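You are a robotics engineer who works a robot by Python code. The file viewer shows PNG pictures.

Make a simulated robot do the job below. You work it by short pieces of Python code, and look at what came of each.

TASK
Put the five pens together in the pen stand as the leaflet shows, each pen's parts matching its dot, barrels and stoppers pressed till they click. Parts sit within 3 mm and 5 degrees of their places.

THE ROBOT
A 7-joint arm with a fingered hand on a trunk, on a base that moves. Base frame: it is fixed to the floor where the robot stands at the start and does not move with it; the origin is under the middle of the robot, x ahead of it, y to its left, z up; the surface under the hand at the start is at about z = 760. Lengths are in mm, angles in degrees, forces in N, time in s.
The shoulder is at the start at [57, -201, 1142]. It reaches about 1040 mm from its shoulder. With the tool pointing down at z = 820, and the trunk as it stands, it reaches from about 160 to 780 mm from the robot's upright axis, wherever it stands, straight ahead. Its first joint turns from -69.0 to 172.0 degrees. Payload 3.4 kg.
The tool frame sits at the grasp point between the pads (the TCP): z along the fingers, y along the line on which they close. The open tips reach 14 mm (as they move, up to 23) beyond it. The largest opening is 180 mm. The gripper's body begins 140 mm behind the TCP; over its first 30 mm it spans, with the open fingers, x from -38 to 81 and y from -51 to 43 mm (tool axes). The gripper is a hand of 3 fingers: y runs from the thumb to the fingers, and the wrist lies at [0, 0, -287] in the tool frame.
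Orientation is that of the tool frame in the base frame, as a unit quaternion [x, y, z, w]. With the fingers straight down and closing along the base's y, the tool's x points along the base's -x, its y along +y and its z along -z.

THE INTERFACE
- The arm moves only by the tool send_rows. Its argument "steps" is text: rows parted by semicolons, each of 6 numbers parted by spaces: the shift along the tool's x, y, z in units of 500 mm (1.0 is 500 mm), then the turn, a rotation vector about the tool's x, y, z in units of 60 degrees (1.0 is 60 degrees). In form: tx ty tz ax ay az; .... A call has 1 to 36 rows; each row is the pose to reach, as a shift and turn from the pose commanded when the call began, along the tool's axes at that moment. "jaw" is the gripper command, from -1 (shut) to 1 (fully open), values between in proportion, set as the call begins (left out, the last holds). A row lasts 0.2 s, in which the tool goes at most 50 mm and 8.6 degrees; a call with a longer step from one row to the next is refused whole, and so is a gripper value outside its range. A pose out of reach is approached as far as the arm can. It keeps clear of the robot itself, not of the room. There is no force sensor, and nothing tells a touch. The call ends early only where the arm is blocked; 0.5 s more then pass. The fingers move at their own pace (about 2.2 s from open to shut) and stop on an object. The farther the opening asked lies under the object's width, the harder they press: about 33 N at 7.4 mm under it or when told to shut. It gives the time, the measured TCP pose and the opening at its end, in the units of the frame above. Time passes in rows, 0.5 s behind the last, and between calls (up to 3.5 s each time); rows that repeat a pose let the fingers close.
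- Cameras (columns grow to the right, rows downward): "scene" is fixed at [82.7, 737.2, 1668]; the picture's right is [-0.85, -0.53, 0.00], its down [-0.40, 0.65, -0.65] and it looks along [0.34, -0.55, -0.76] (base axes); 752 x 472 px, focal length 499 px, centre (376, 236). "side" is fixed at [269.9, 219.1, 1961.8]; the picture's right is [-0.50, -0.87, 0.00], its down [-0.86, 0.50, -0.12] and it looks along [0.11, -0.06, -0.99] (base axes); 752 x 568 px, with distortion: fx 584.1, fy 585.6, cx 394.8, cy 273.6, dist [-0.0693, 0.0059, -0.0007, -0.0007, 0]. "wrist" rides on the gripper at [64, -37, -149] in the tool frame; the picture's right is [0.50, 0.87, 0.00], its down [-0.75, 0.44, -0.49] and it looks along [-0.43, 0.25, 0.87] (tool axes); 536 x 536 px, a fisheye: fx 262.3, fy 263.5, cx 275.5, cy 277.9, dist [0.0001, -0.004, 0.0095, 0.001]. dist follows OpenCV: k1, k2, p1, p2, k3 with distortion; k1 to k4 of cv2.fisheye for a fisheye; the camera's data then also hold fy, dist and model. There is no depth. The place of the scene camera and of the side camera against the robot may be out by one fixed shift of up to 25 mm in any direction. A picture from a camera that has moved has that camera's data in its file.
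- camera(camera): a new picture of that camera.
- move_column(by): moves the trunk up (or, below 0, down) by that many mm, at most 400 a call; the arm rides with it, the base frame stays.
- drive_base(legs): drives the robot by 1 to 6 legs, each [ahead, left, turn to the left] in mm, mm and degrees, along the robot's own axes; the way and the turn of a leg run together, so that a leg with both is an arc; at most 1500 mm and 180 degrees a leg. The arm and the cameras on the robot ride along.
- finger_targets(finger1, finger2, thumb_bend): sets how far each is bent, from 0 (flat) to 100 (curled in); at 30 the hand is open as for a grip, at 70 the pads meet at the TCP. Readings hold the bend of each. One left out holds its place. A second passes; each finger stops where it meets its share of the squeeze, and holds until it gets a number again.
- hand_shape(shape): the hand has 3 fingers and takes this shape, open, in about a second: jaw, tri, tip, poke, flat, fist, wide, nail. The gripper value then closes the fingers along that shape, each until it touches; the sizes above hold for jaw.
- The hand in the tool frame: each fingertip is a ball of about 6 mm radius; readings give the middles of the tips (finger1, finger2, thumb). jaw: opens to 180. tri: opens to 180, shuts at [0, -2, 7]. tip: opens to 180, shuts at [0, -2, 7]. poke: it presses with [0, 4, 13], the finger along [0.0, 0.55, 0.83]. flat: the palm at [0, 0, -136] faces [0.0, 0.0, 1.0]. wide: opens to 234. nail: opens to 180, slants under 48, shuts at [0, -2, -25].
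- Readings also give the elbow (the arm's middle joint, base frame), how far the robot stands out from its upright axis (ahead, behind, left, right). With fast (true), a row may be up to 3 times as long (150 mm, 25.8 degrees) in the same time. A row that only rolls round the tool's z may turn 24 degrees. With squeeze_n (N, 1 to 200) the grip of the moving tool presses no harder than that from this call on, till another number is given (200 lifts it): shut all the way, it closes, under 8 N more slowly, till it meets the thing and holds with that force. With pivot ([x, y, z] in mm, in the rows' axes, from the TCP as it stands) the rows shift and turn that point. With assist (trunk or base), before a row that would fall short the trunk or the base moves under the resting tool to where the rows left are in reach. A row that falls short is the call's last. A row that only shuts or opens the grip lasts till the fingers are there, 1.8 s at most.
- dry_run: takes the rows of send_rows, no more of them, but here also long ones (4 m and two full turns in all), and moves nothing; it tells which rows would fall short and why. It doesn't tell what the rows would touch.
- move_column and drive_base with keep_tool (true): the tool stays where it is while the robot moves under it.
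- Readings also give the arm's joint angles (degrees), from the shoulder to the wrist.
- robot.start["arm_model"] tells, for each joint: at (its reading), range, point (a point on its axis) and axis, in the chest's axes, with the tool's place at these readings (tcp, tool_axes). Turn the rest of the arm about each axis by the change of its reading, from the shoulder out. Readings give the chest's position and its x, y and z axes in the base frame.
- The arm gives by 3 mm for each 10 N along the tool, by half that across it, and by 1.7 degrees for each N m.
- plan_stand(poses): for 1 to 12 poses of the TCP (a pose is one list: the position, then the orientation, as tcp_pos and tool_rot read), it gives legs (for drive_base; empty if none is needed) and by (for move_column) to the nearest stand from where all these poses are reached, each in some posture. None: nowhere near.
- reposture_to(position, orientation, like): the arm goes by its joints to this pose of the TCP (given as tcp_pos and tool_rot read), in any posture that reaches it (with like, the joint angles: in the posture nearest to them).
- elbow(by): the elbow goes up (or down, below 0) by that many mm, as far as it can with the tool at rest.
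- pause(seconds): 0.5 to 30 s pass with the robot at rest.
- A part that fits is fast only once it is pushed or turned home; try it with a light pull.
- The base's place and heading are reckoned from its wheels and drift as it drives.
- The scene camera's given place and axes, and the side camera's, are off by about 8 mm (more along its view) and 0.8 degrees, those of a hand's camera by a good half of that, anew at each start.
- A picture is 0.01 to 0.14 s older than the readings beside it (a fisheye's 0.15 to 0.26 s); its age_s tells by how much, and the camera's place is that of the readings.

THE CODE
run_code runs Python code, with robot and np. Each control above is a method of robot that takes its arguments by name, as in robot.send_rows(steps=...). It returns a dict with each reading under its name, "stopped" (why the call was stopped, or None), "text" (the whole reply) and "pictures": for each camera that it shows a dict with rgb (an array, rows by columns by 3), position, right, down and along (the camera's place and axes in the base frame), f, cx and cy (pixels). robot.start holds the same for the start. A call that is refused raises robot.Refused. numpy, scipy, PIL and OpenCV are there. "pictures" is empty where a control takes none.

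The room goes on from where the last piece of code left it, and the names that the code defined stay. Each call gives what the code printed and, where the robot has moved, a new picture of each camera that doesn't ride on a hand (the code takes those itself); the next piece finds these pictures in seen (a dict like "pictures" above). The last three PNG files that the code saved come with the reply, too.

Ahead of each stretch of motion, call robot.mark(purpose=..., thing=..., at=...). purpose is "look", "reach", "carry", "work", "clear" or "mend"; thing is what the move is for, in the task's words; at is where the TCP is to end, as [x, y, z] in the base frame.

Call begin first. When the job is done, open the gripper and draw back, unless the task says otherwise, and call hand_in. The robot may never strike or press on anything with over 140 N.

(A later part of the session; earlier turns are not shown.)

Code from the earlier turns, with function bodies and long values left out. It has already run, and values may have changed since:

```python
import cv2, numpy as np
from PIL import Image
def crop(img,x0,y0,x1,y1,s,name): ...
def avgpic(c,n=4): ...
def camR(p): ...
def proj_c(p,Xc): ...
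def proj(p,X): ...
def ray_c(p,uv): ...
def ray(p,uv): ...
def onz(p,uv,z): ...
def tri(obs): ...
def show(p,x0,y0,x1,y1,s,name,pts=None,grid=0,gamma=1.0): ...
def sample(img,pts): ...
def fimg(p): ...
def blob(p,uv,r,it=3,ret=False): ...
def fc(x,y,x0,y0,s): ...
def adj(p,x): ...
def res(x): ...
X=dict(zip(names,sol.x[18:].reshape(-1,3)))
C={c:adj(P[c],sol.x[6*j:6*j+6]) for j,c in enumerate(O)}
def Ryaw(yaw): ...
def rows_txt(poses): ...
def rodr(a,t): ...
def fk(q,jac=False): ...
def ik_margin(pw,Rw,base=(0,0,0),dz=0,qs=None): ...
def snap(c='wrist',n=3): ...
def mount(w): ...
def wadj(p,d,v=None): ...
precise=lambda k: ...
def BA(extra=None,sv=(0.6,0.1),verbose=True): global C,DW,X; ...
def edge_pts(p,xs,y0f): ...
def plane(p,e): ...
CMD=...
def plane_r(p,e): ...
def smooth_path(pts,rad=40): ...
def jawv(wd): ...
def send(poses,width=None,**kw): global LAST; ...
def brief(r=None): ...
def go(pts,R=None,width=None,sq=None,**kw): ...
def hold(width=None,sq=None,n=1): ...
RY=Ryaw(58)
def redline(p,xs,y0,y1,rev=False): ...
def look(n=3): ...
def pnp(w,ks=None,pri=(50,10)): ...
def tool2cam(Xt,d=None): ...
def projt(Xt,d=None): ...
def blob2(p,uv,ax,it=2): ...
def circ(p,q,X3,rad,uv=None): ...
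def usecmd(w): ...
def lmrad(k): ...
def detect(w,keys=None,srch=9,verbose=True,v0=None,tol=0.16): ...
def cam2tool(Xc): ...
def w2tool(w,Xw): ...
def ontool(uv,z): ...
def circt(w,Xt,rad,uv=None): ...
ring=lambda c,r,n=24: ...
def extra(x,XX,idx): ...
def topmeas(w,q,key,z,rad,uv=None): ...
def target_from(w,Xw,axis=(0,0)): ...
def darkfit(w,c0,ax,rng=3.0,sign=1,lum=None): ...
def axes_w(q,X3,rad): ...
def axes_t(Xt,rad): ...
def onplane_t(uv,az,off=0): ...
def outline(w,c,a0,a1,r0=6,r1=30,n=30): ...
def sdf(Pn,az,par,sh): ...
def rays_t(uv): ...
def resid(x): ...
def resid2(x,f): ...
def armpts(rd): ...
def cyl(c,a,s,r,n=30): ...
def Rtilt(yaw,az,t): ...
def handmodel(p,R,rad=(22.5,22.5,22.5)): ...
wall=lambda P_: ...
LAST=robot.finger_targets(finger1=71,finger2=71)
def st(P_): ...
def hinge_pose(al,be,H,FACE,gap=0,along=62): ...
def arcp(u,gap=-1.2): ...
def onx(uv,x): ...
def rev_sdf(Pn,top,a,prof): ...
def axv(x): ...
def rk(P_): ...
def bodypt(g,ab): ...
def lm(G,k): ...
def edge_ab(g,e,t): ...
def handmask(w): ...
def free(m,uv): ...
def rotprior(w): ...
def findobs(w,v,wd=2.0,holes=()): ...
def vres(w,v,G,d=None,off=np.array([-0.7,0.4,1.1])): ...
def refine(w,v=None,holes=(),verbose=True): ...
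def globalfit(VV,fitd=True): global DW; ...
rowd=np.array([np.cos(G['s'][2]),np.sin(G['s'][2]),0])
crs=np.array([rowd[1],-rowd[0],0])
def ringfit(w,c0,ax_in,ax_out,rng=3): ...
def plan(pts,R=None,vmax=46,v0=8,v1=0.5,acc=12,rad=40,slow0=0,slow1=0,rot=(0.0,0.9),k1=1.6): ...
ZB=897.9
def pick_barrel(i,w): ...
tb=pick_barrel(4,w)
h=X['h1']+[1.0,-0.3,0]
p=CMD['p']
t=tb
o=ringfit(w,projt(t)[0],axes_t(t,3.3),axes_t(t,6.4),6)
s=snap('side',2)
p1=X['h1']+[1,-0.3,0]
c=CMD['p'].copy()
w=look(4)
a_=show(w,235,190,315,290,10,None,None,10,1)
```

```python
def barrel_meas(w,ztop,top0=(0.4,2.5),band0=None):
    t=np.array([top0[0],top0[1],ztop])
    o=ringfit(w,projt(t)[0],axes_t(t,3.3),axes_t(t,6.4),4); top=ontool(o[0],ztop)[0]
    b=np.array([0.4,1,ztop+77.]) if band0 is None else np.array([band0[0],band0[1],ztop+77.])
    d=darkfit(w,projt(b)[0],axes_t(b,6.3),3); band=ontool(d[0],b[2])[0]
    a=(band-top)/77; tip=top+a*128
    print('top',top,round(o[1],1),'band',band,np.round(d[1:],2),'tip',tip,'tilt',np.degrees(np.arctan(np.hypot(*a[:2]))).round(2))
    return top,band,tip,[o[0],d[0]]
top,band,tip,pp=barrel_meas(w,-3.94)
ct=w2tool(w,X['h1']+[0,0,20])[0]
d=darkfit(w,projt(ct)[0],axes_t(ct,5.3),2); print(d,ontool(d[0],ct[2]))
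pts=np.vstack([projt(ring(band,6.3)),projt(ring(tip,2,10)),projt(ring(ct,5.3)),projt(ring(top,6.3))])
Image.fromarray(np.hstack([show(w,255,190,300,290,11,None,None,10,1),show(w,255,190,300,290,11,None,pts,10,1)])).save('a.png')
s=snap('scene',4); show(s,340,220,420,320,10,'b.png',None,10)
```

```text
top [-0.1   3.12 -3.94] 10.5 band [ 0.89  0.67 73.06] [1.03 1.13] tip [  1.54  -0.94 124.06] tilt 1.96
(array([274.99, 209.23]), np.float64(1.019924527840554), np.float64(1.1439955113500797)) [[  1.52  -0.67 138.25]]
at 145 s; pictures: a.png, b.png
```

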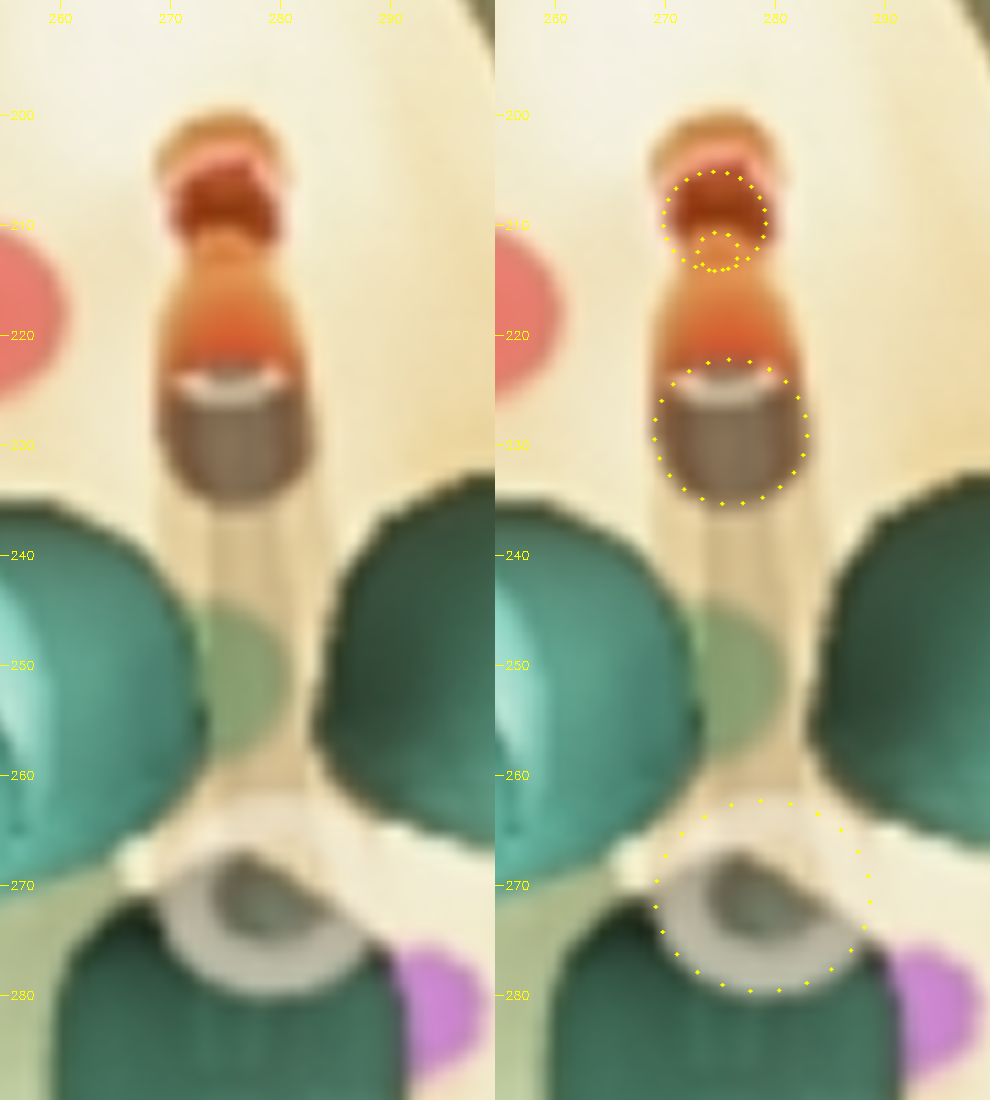

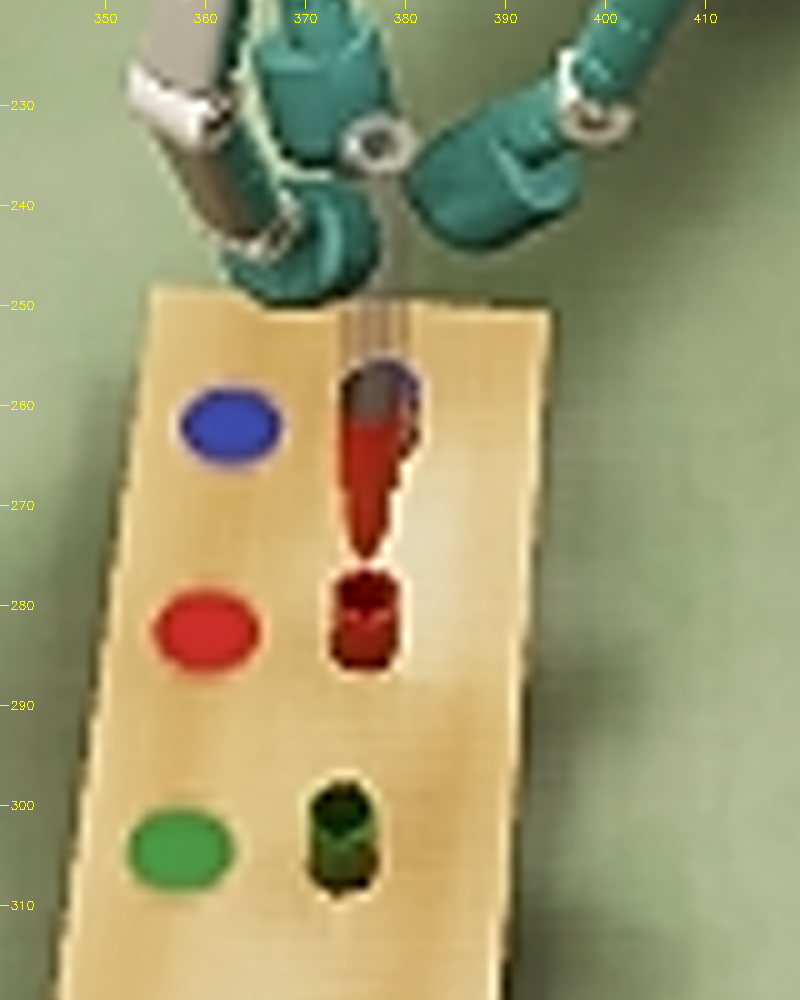

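```python
c=CMD['p'].copy(); dxy=RY.apply([0.7,-2.8,0])
go([c+[0,0,-18],c+dxy+[0,0,-38]],rad=8,vmax=9,acc=3,v0=5)
w=look(4); usecmd(w); q=refine(w)
top,band,tip,pp=barrel_meas(w,-3.94)
print(w2tool(w,X['h1']+[0,0,20]))
s=snap('scene',4)
Image.fromarray(np.hstack([show(w,245,190,305,290,10,None,None,10,1),show(s,340,220,420,320,10,None,None,10)])).save('a.png')
```

```text
t 146.1 cmd [393.06 248.36 914.  ] tcp-cmd [-2.26 -1.16  2.4 ] rot [-0.04 -0.16  0.41] w 8.6 tips [[9.7, 5.6, 7.4], [-10.0, 6.7, 7.1], [0.2, -8.9, 6.5]] q [104.3, 20.4, -87.5, 108.9, -82.4, 92.6, 120.5]
t 146.1 v [-1.47  0.56  1.79  0.04 -0.08  0.43] sd [0.67 0.55 0.48] lines [('s', 0, 14), ('s', 1, 14), ('s', 2, 23), ('s', 3, 14)] ['d0', 'd4'] med 0.22
top [-0.23  2.63 -3.94] 12.2 band [ 0.54  1.75 73.06] [1.01 1.19] tip [  1.06   1.17 124.06] tilt 0.87
[[ -0.69   1.94 100.9 ]]
at 146 s; pictures: scene, side, a.png
```

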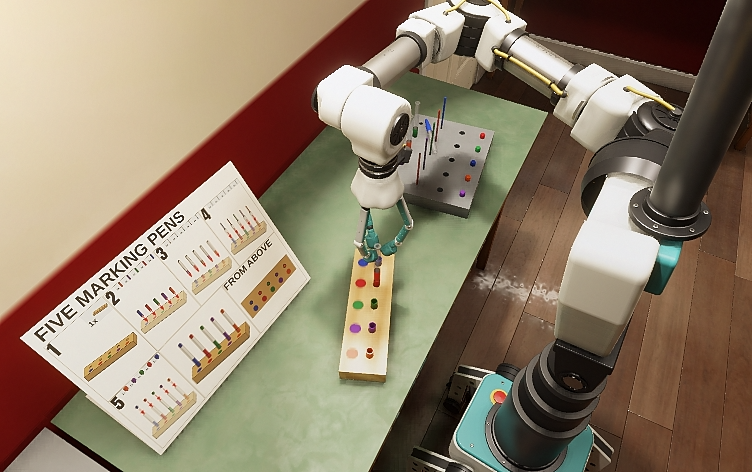

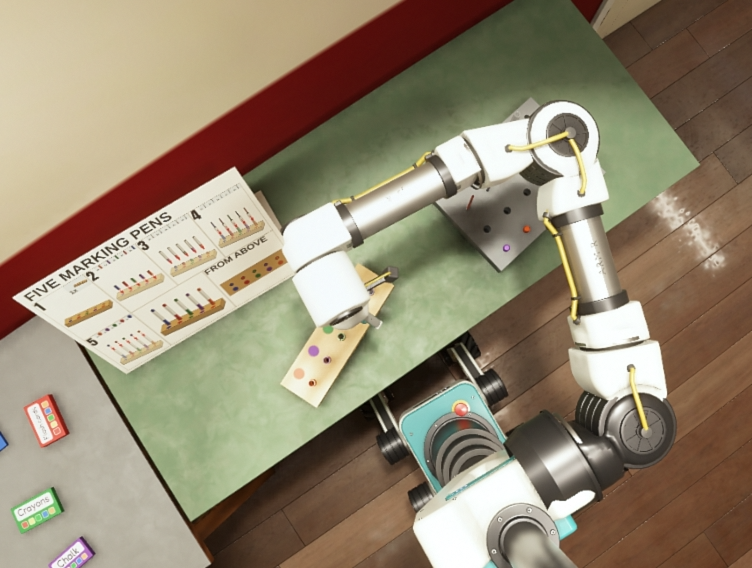

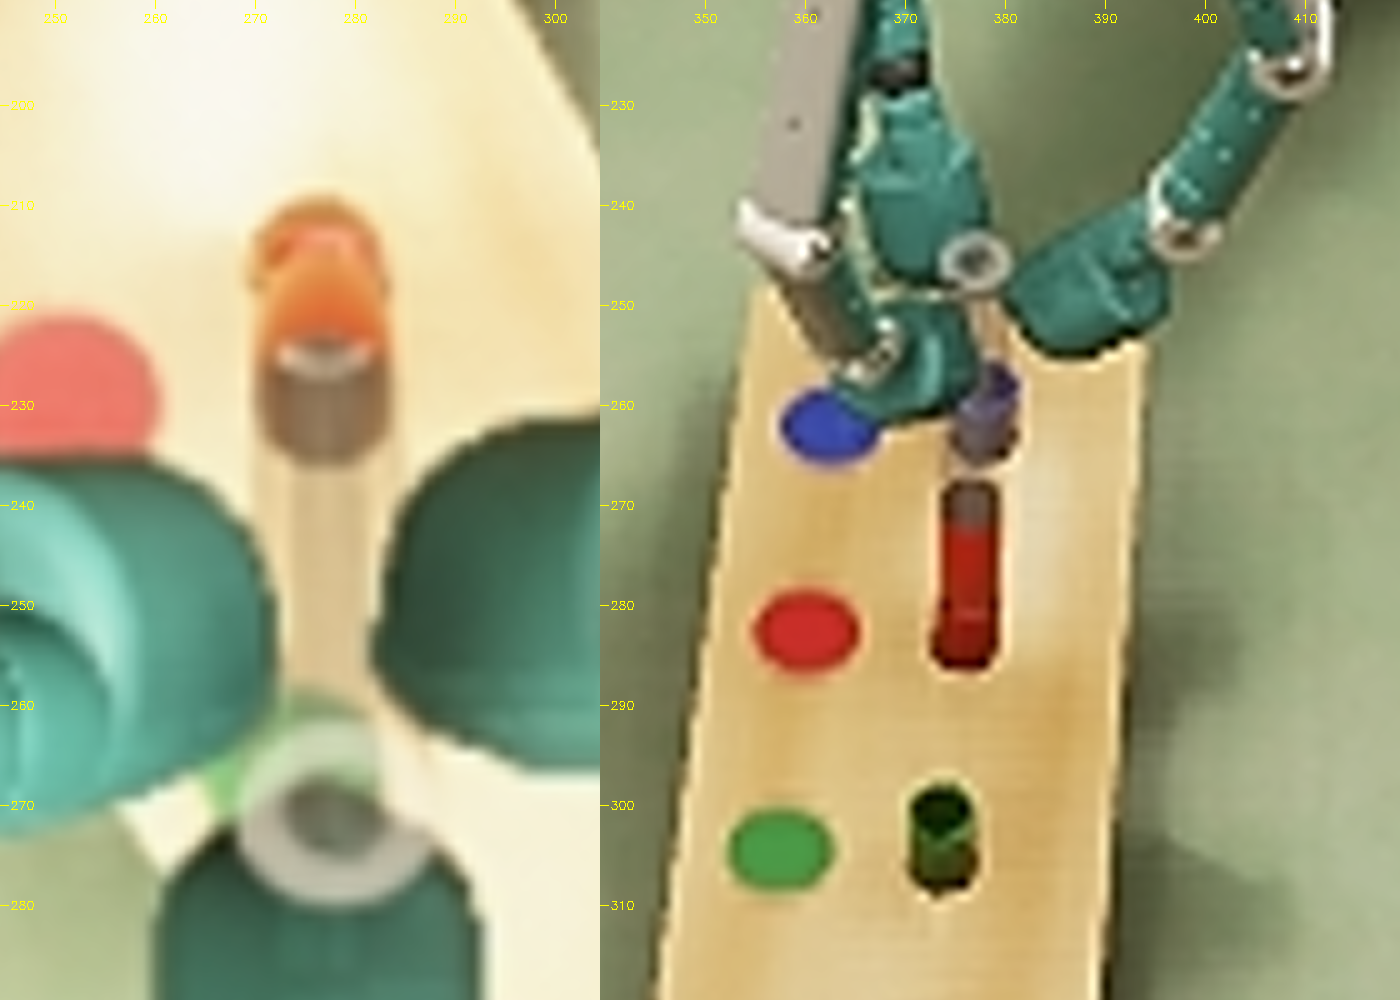

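```python
s_pre=s; w_pre=w
c=CMD['p'].copy()
robot.mark(purpose='work',thing='red barrel',at=[c[0],c[1],c[2]-8])
send([(c+[0,0,-dz],RY) for dz in (2.5,5,7,8,8)]); brief()
w=look(4); usecmd(w); q=refine(w)
top,band,tip,pp=barrel_meas(w,-3.94); print(pp)
print(w2tool(w,X['h1']+[0,0,20]))
s=snap('scene',4)
Image.fromarray(np.hstack([show(w,245,190,305,290,10,None,None,10,1),show(s_pre,360,220,400,320,10,None,None,10),show(s,360,220,400,320,10,None,None,10)])).save('a.png')
```

```text
t 147.5 cmd [393.06 248.36 906.  ] tcp-cmd [-1.86  0.04  4.4 ] rot [ 0.11 -0.2   0.41] w 10.6 tips [[9.7, 7.1, 6.1], [-10.0, 6.7, 7.1], [0.2, -8.9, 6.5]] q [103.8, 20.4, -87.8, 108.9, -83.0, 92.2, 120.4]
t 147.5 v [-1.    0.23  2.67  0.21 -0.07  0.41] sd [0.61 0.54 0.47] lines [('s', 0, 14), ('s', 1, 14), ('s', 2, 23), ('s', 3, 14)] ['d0', 'd4'] med 0.2
top [-1.33  3.3  -3.94] 12.2 band [-0.99  2.7  73.06] [1.   1.33] tip [ -0.76   2.31 124.06] tilt 0.51
[array([278.14, 272.71]), array([276.84, 231.56])]
[[-0.15  2.12 94.  ]]
at 148 s; pictures: scene, side, a.png
```

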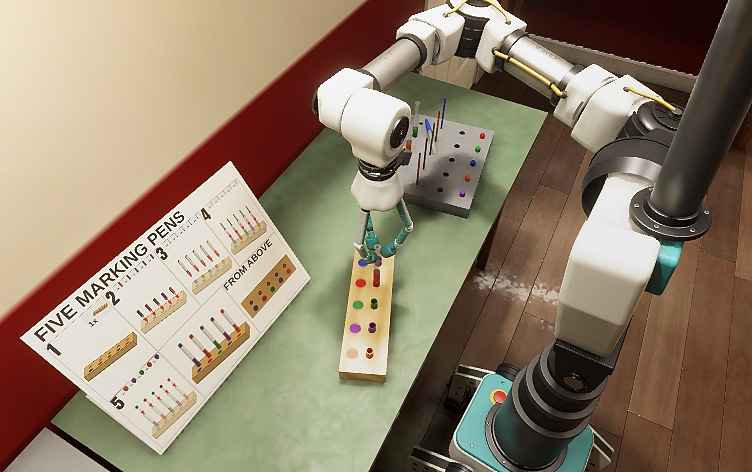

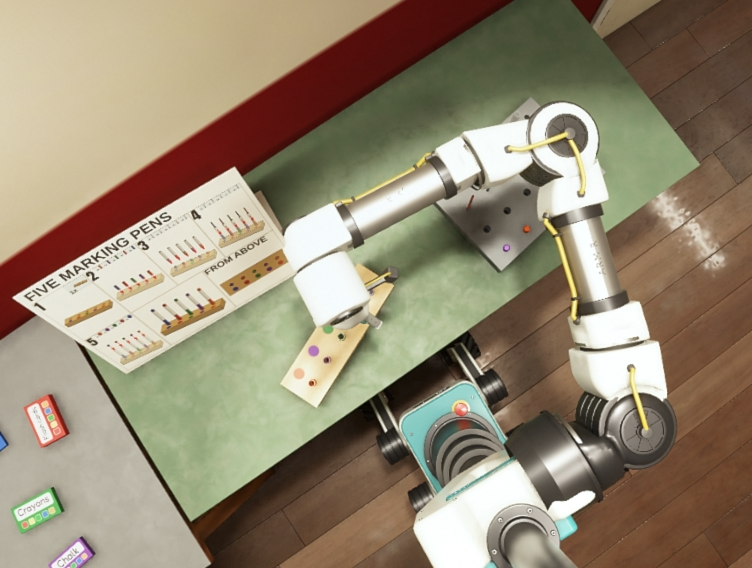

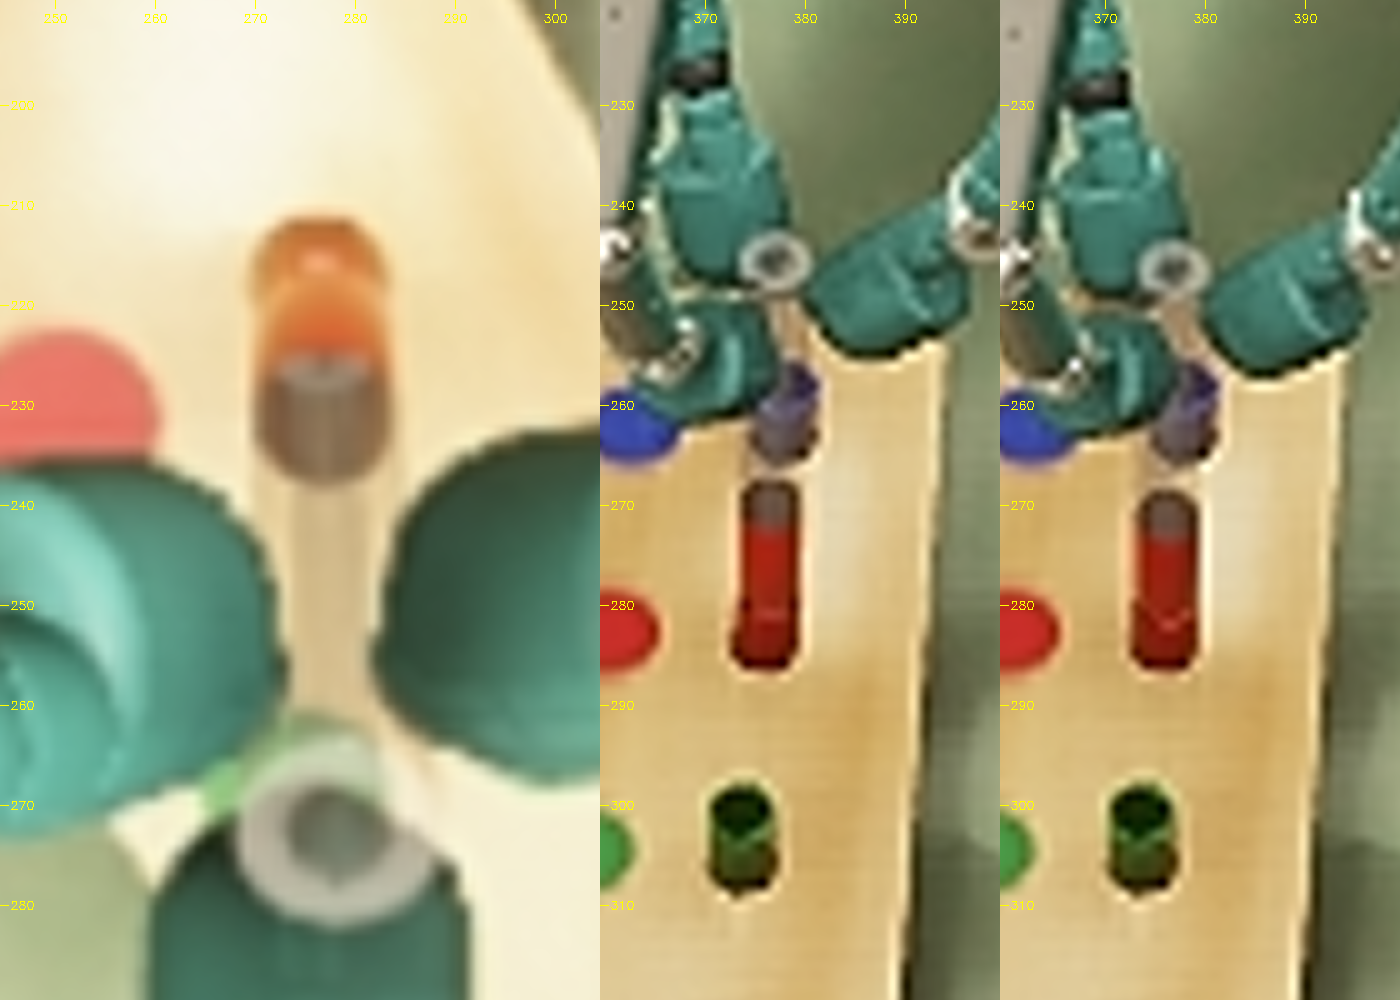

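```python
s_press=s; w_press=w
c=CMD['p'].copy()
send([(c+[0,0,dz],RY) for dz in (4,9,13,14,14)]); brief()
w=look(4); usecmd(w); q=refine(w)
top,band,tip,pp=barrel_meas(w,-3.94); print(pp)
s=snap('scene',4)
Image.fromarray(np.hstack([show(w,245,190,305,290,10,None,None,10,1),show(s_pre,360,220,400,320,10,None,None,10),show(s_press,360,220,400,320,10,None,None,10),show(s,360,220,400,320,10,None,None,10)])).save('a.png')
```

```text
t 149.3 cmd [393.06 248.36 920.  ] tcp-cmd [-2.26 -1.06  4.  ] rot [-0.04 -0.16  0.41] w 10.6 tips [[9.7, 7.1, 6.1], [-9.0, 5.2, 7.4], [0.2, -8.9, 6.5]] q [104.7, 20.4, -87.0, 108.7, -81.8, 93.1, 120.3]
t 149.3 v [-1.01  0.34  1.19  0.04 -0.11  0.39] sd [0.65 0.55 0.46] lines [('s', 0, 14), ('s', 1, 14), ('s', 2, 23), ('s', 3, 14)] ['d0', 'd4'] med 0.22
top [-0.58  2.8  -3.94] 11.5 band [-0.33  2.67 73.06] [1.   1.31] tip [ -0.16   2.58 124.06] tilt 0.21
[array([278.05, 271.49]), array([277.17, 230.95])]
at 149 s; pictures: scene, side, a.png
```

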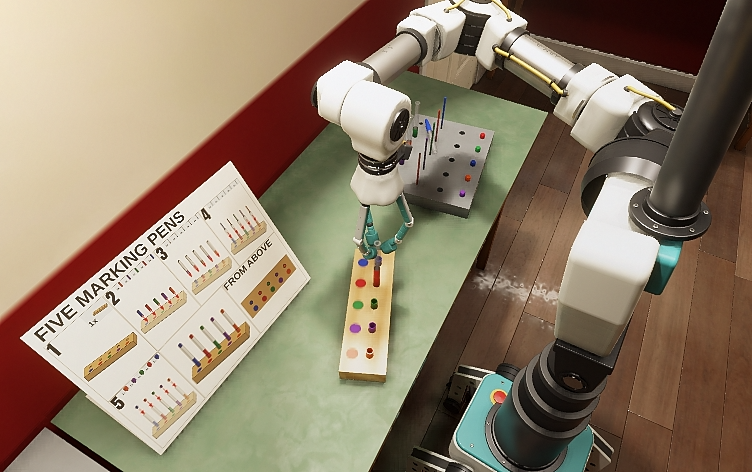

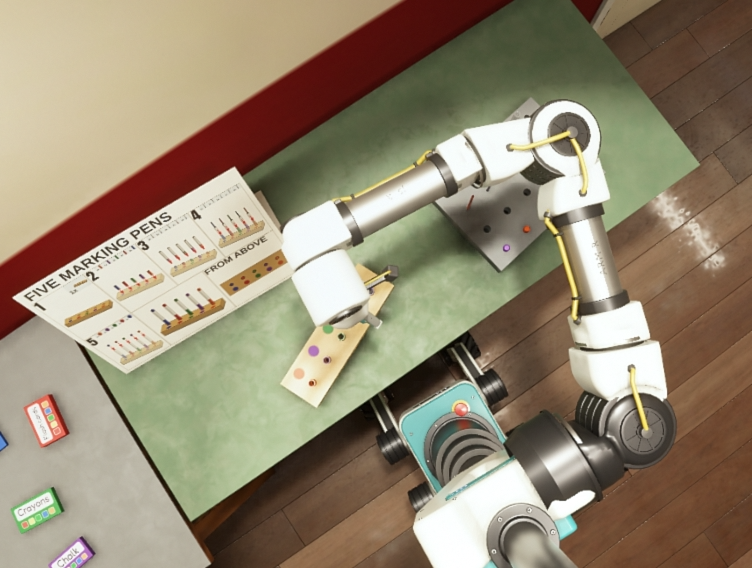

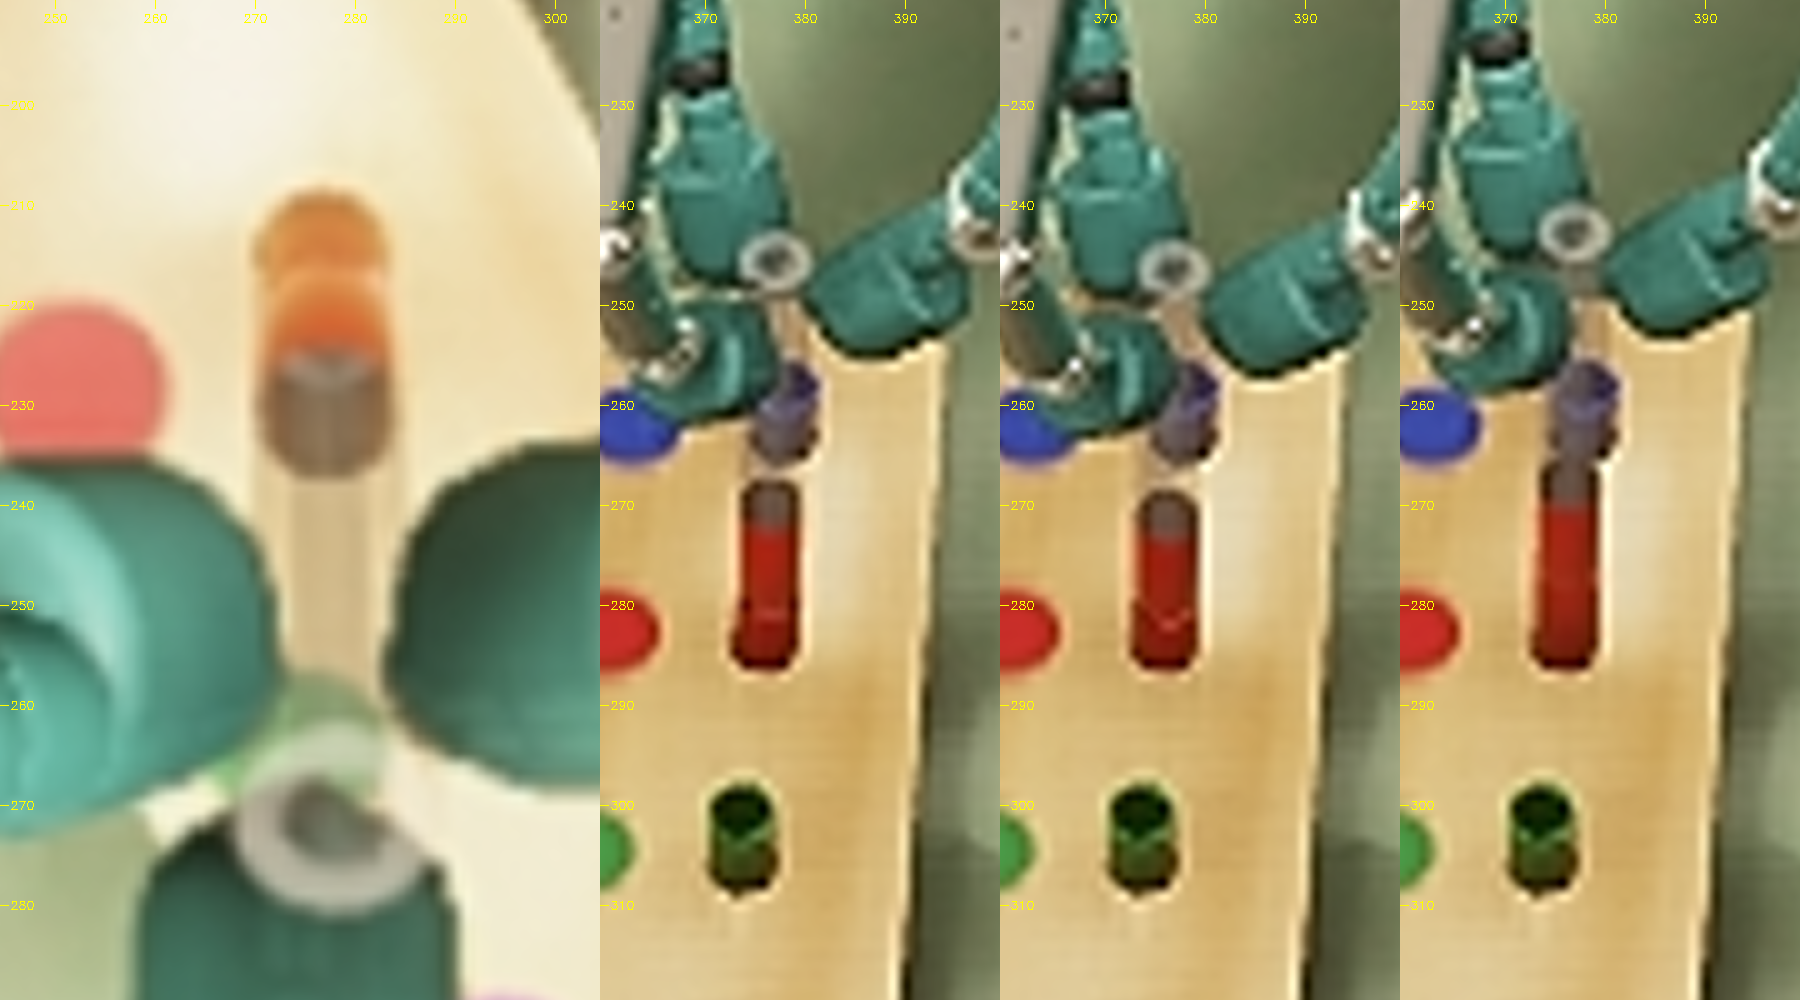

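```python
c=CMD['p'].copy()
robot.mark(purpose='carry',thing='red barrel',at=[c[0],c[1],906])
send([(np.r_[c[:2],z],RY) for z in (916,911,907,905.5)])
robot.mark(purpose='clear',thing='red barrel',at=[c[0],c[1],945])
send([(np.r_[c[:2],z],RY) for z in (906,907)],width=33); brief()
w=look(3); usecmd(w); q=refine(w)
s=snap('scene',3)
Image.fromarray(np.hstack([show(w,235,190,315,290,10,None,None,10,1),show(s_press,360,220,400,320,10,None,None,10),show(s,360,220,400,320,10,None,None,10)])).save('a.png')
t=w2tool(w,X['h1']+[0,0,121])[0]; o=ringfit(w,projt(t)[0],axes_t(t,3.3),axes_t(t,6.4),5); print(t,o,ontool(o[0],t[2]))
def to_barrel(i):
    c=CMD['p'].copy(); p=X[f'bt{i}']+[0.9,-0.3,0]
    go([[c[0],c[1],965],[p[0],p[1],960],[p[0],p[1],922]],rad=28,vmax=46,acc=11,v0=7)
    w=look(3); usecmd(w); q=refine(w); return w
```

```text
t 152.0 cmd [393.06 248.36 907.  ] tcp-cmd [-1.86 -0.76  1.8 ] rot [-0.04 -0.16  0.41] w 34.3 tips [[20.1, 12.6, 6.2], [-18.9, 12.3, 6.6], [0.3, -23.0, 6.6]] q [103.5, 20.4, -87.9, 109.1, -83.3, 92.2, 120.5]
t 152.0 v [-0.86  1.09 -1.65 -0.01 -0.08  0.37] sd [0.59 0.53 0.47] lines [('s', 0, 14), ('s', 1, 14), ('s', 2, 26), ('s', 3, 15)] ['d0', 'd4'] med 0.22
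[ -0.14   2.24 -10.62] (array([278.21, 276.32]), np.float64(7.440525850350343)) [[ -0.4    2.73 -10.62]]
at 152 s; pictures: scene, side, a.png
```

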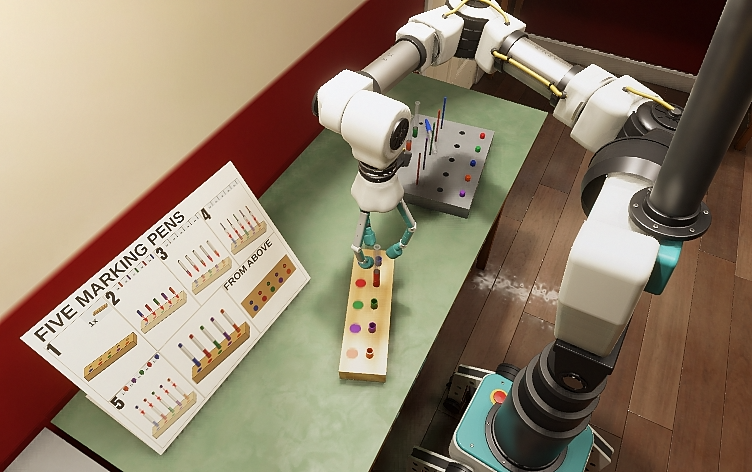

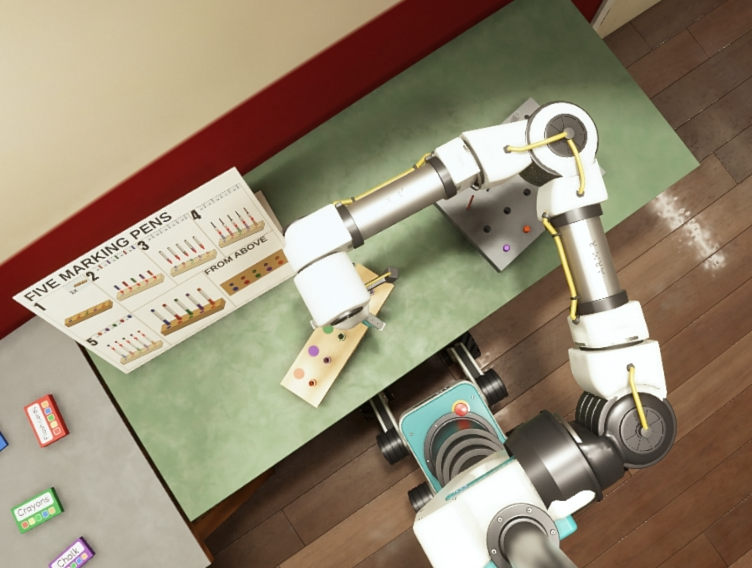

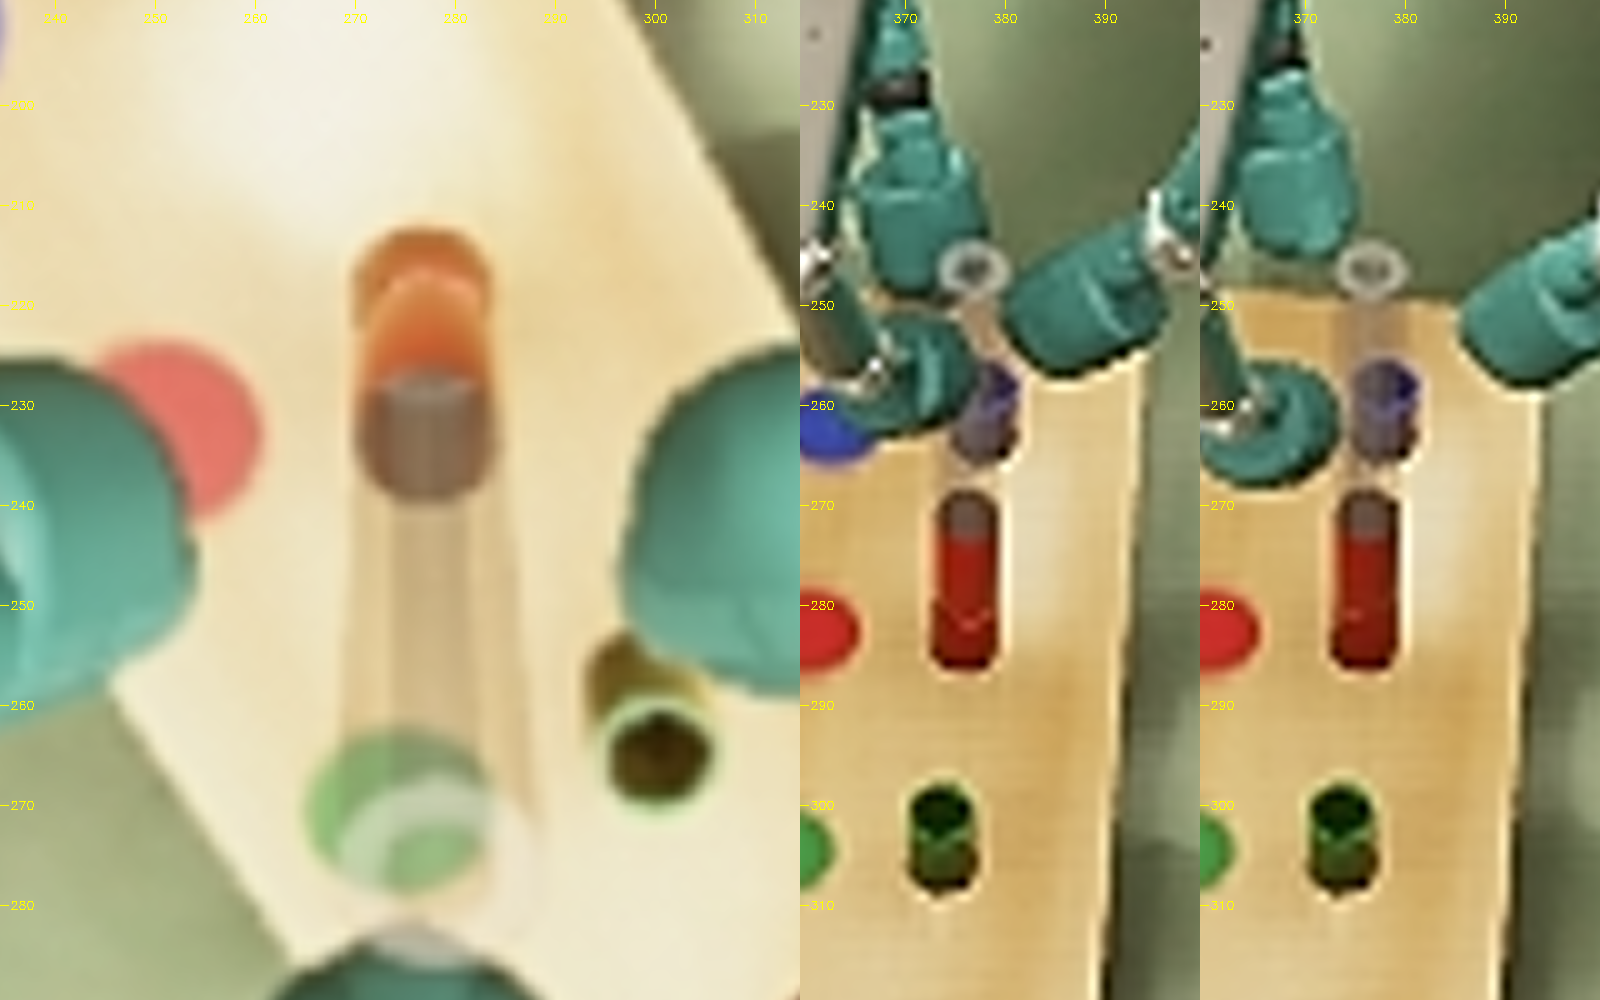

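```python
p=X['bt3']+[0.9,-0.3,0]
robot.mark(purpose='reach',thing='purple barrel',at=[p[0],p[1],ZB-5.7])
w=to_barrel(3)
tb=pick_barrel(3,w)
```

```text
t 155.3 cmd [531.06 -90.19 922.  ] tcp-cmd [-0.06  0.39  1.1 ] rot [-0.04 -0.16  0.41] w 34.4 tips [[20.1, 12.6, 6.2], [-18.9, 12.3, 6.6], [0.3, -23.0, 6.6]] q [101.3, 60.2, -84.8, 95.8, -87.3, 98.5, 67.6]
t 155.3 v [-0.45  0.77  0.89  0.04 -0.06  0.48] sd [0.49 0.48 0.18] lines [('r', 0, 26), ('r', 1, 11), ('r', 2, 34), ('r', 3, 31)] ['rh0', 'rh1', 'rh2', 'rh3'] med 0.22
t 157.0 cmd [530.84 -90.91 892.2 ] tcp-cmd [ 0.46 -0.39  3.3 ] rot [ 0.06 -0.1   0.41] w 34.4 tips [[20.1, 12.6, 6.2], [-18.9, 12.3, 6.6], [0.3, -23.0, 6.6]] q [98.6, 60.7, -85.5, 96.5, -88.9, 95.7, 67.5]
t 157.0 v [-0.6   0.64  1.22 -0.04 -0.08  0.5 ] sd [0.43 0.44 0.16] lines [('r', 0, 19), ('r', 1, 13), ('r', 2, 32), ('r', 3, 24)] ['rh0', 'rh1', 'rh2', 'rh3'] med 0.22
pre [-0.59 -0.1  -4.52] (array([275.11, 269.54]), np.float64(8.402866607017788)) [-0.03  0.3  -4.52]
t 158.7 cmd [530.84 -90.91 892.2 ] tcp-cmd [ 0.56 -0.39  3.3 ] rot [-0.04 -0.16  0.41] w 12.4 tips [[11.1, 6.0, 6.7], [-8.4, 5.3, 5.7], [0.2, -10.3, 6.0]] q [98.6, 60.7, -85.5, 96.5, -88.9, 95.7, 67.5]
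held (array([277.04, 267.67]), np.float64(11.880392987674673)) [[ 1.74  0.69 -4.52]]
at 159 s; pictures: scene, side, a.png
```

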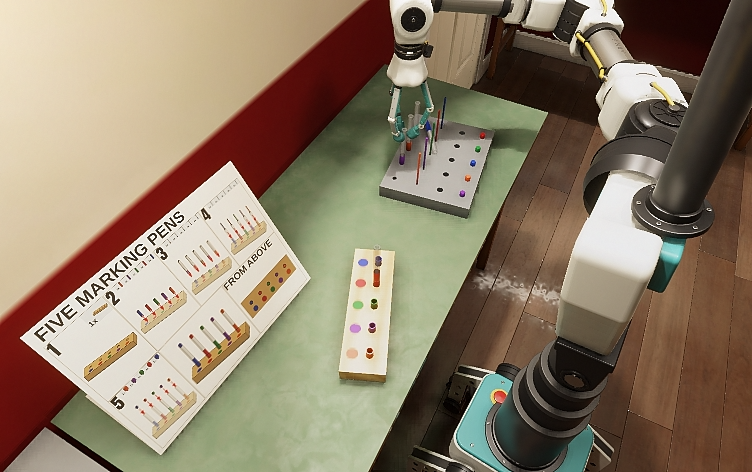

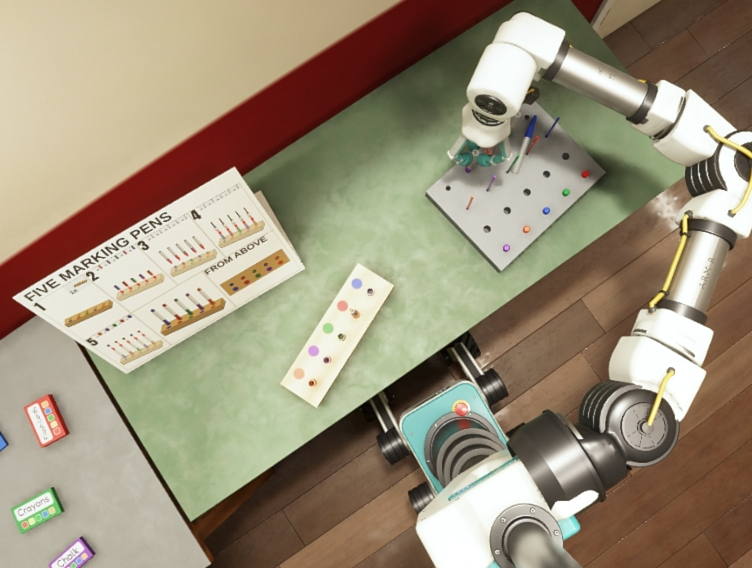

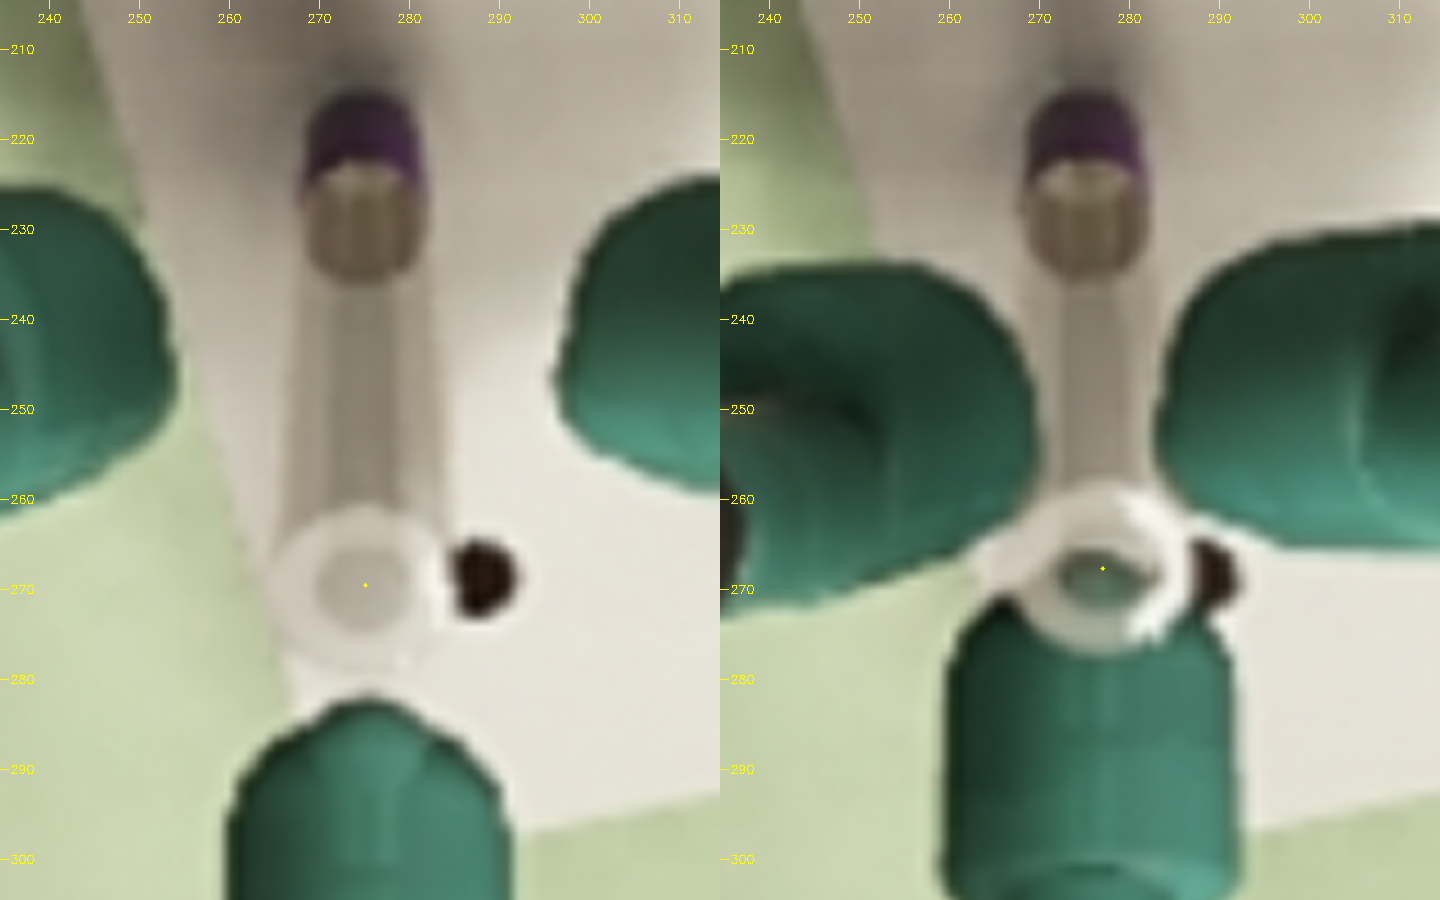

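```python
def carry_barrel(h,name,ztop,via=60):
    p1=X[f'h{h}']+[1,-0.5,0]; c=CMD['p'].copy()
    robot.mark(purpose='carry',thing=name,at=[p1[0],p1[1],912])
    v=p1+via*crs-15*rowd
    go([[c[0],c[1],978],[v[0],v[1],980],[p1[0],p1[1],972],[p1[0],p1[1],952]],rad=30,vmax=38,acc=7,v0=5)
    return cap_check(h,ztop)
def cap_check(h,ztop):
    w=look(4); usecmd(w); q=refine(w)
    top,band,tip,pp=barrel_meas(w,ztop)
    ct=w2tool(w,X[f'h{h}']+[0,0,20])[0]
    d=darkfit(w,projt(ct)[0],axes_t(ct,5.3),2); cm=ontool(d[0],ct[2])[0]; print('hole',ct,'cap',cm,np.round(d[1:],2))
    pts=np.vstack([projt(ring(band,6.3)),projt(ring(tip,2,10)),projt(ring(cm,5.3)),projt(ring(top,6.3))])
    s=snap('scene',3); u=proj(C['scene'],X[f'h{h}'])[0] if isinstance(C,dict) and 'scene' in C else proj(s,X[f'h{h}'])[0]
    Image.fromarray(np.hstack([show(w,252,190,302,290,10,None,None,10,1),show(w,252,190,302,290,10,None,pts,10,1),show(s,u[0]-25,u[1]-70,u[0]+25,u[1]+30,10,None,None,10)])).save('a.png')
    return dict(w=w,top=top,band=band,tip=tip,ct=ct,cm=cm,s=s,u=u)
m=carry_barrel(3,'purple barrel',tb[2])
```

```text
t 163.9 cmd [343.01 342.18 952.  ] tcp-cmd [-1.81 -2.18  3.3 ] rot [-0.04 -0.16  0.41] w 11.5 tips [[10.8, 4.8, 5.6], [-7.9, 4.8, 6.7], [-0.2, -10.8, 6.9]] q [108.4, 5.0, -85.1, 102.4, -78.0, 93.3, 130.0]
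t 163.9 v [-0.75  0.97  0.99 -0.04 -0.1   0.35] sd [0.68 0.69 0.4 ] lines [('s', 0, 14), ('s', 2, 31), ('s', 3, 24)] ['d0', 'd1', 'd2'] med 0.22
top [ 0.69 -0.01 -4.52] 11.1 band [ 2.88  0.54 72.48] [1.11 1.29] tip [  4.34   0.91 123.48] tilt 1.68
hole [  0.42   0.1  137.99] cap [  1.26   0.2  137.99] [0.93 1.2 ]
at 164 s; pictures: scene, side, a.png
```

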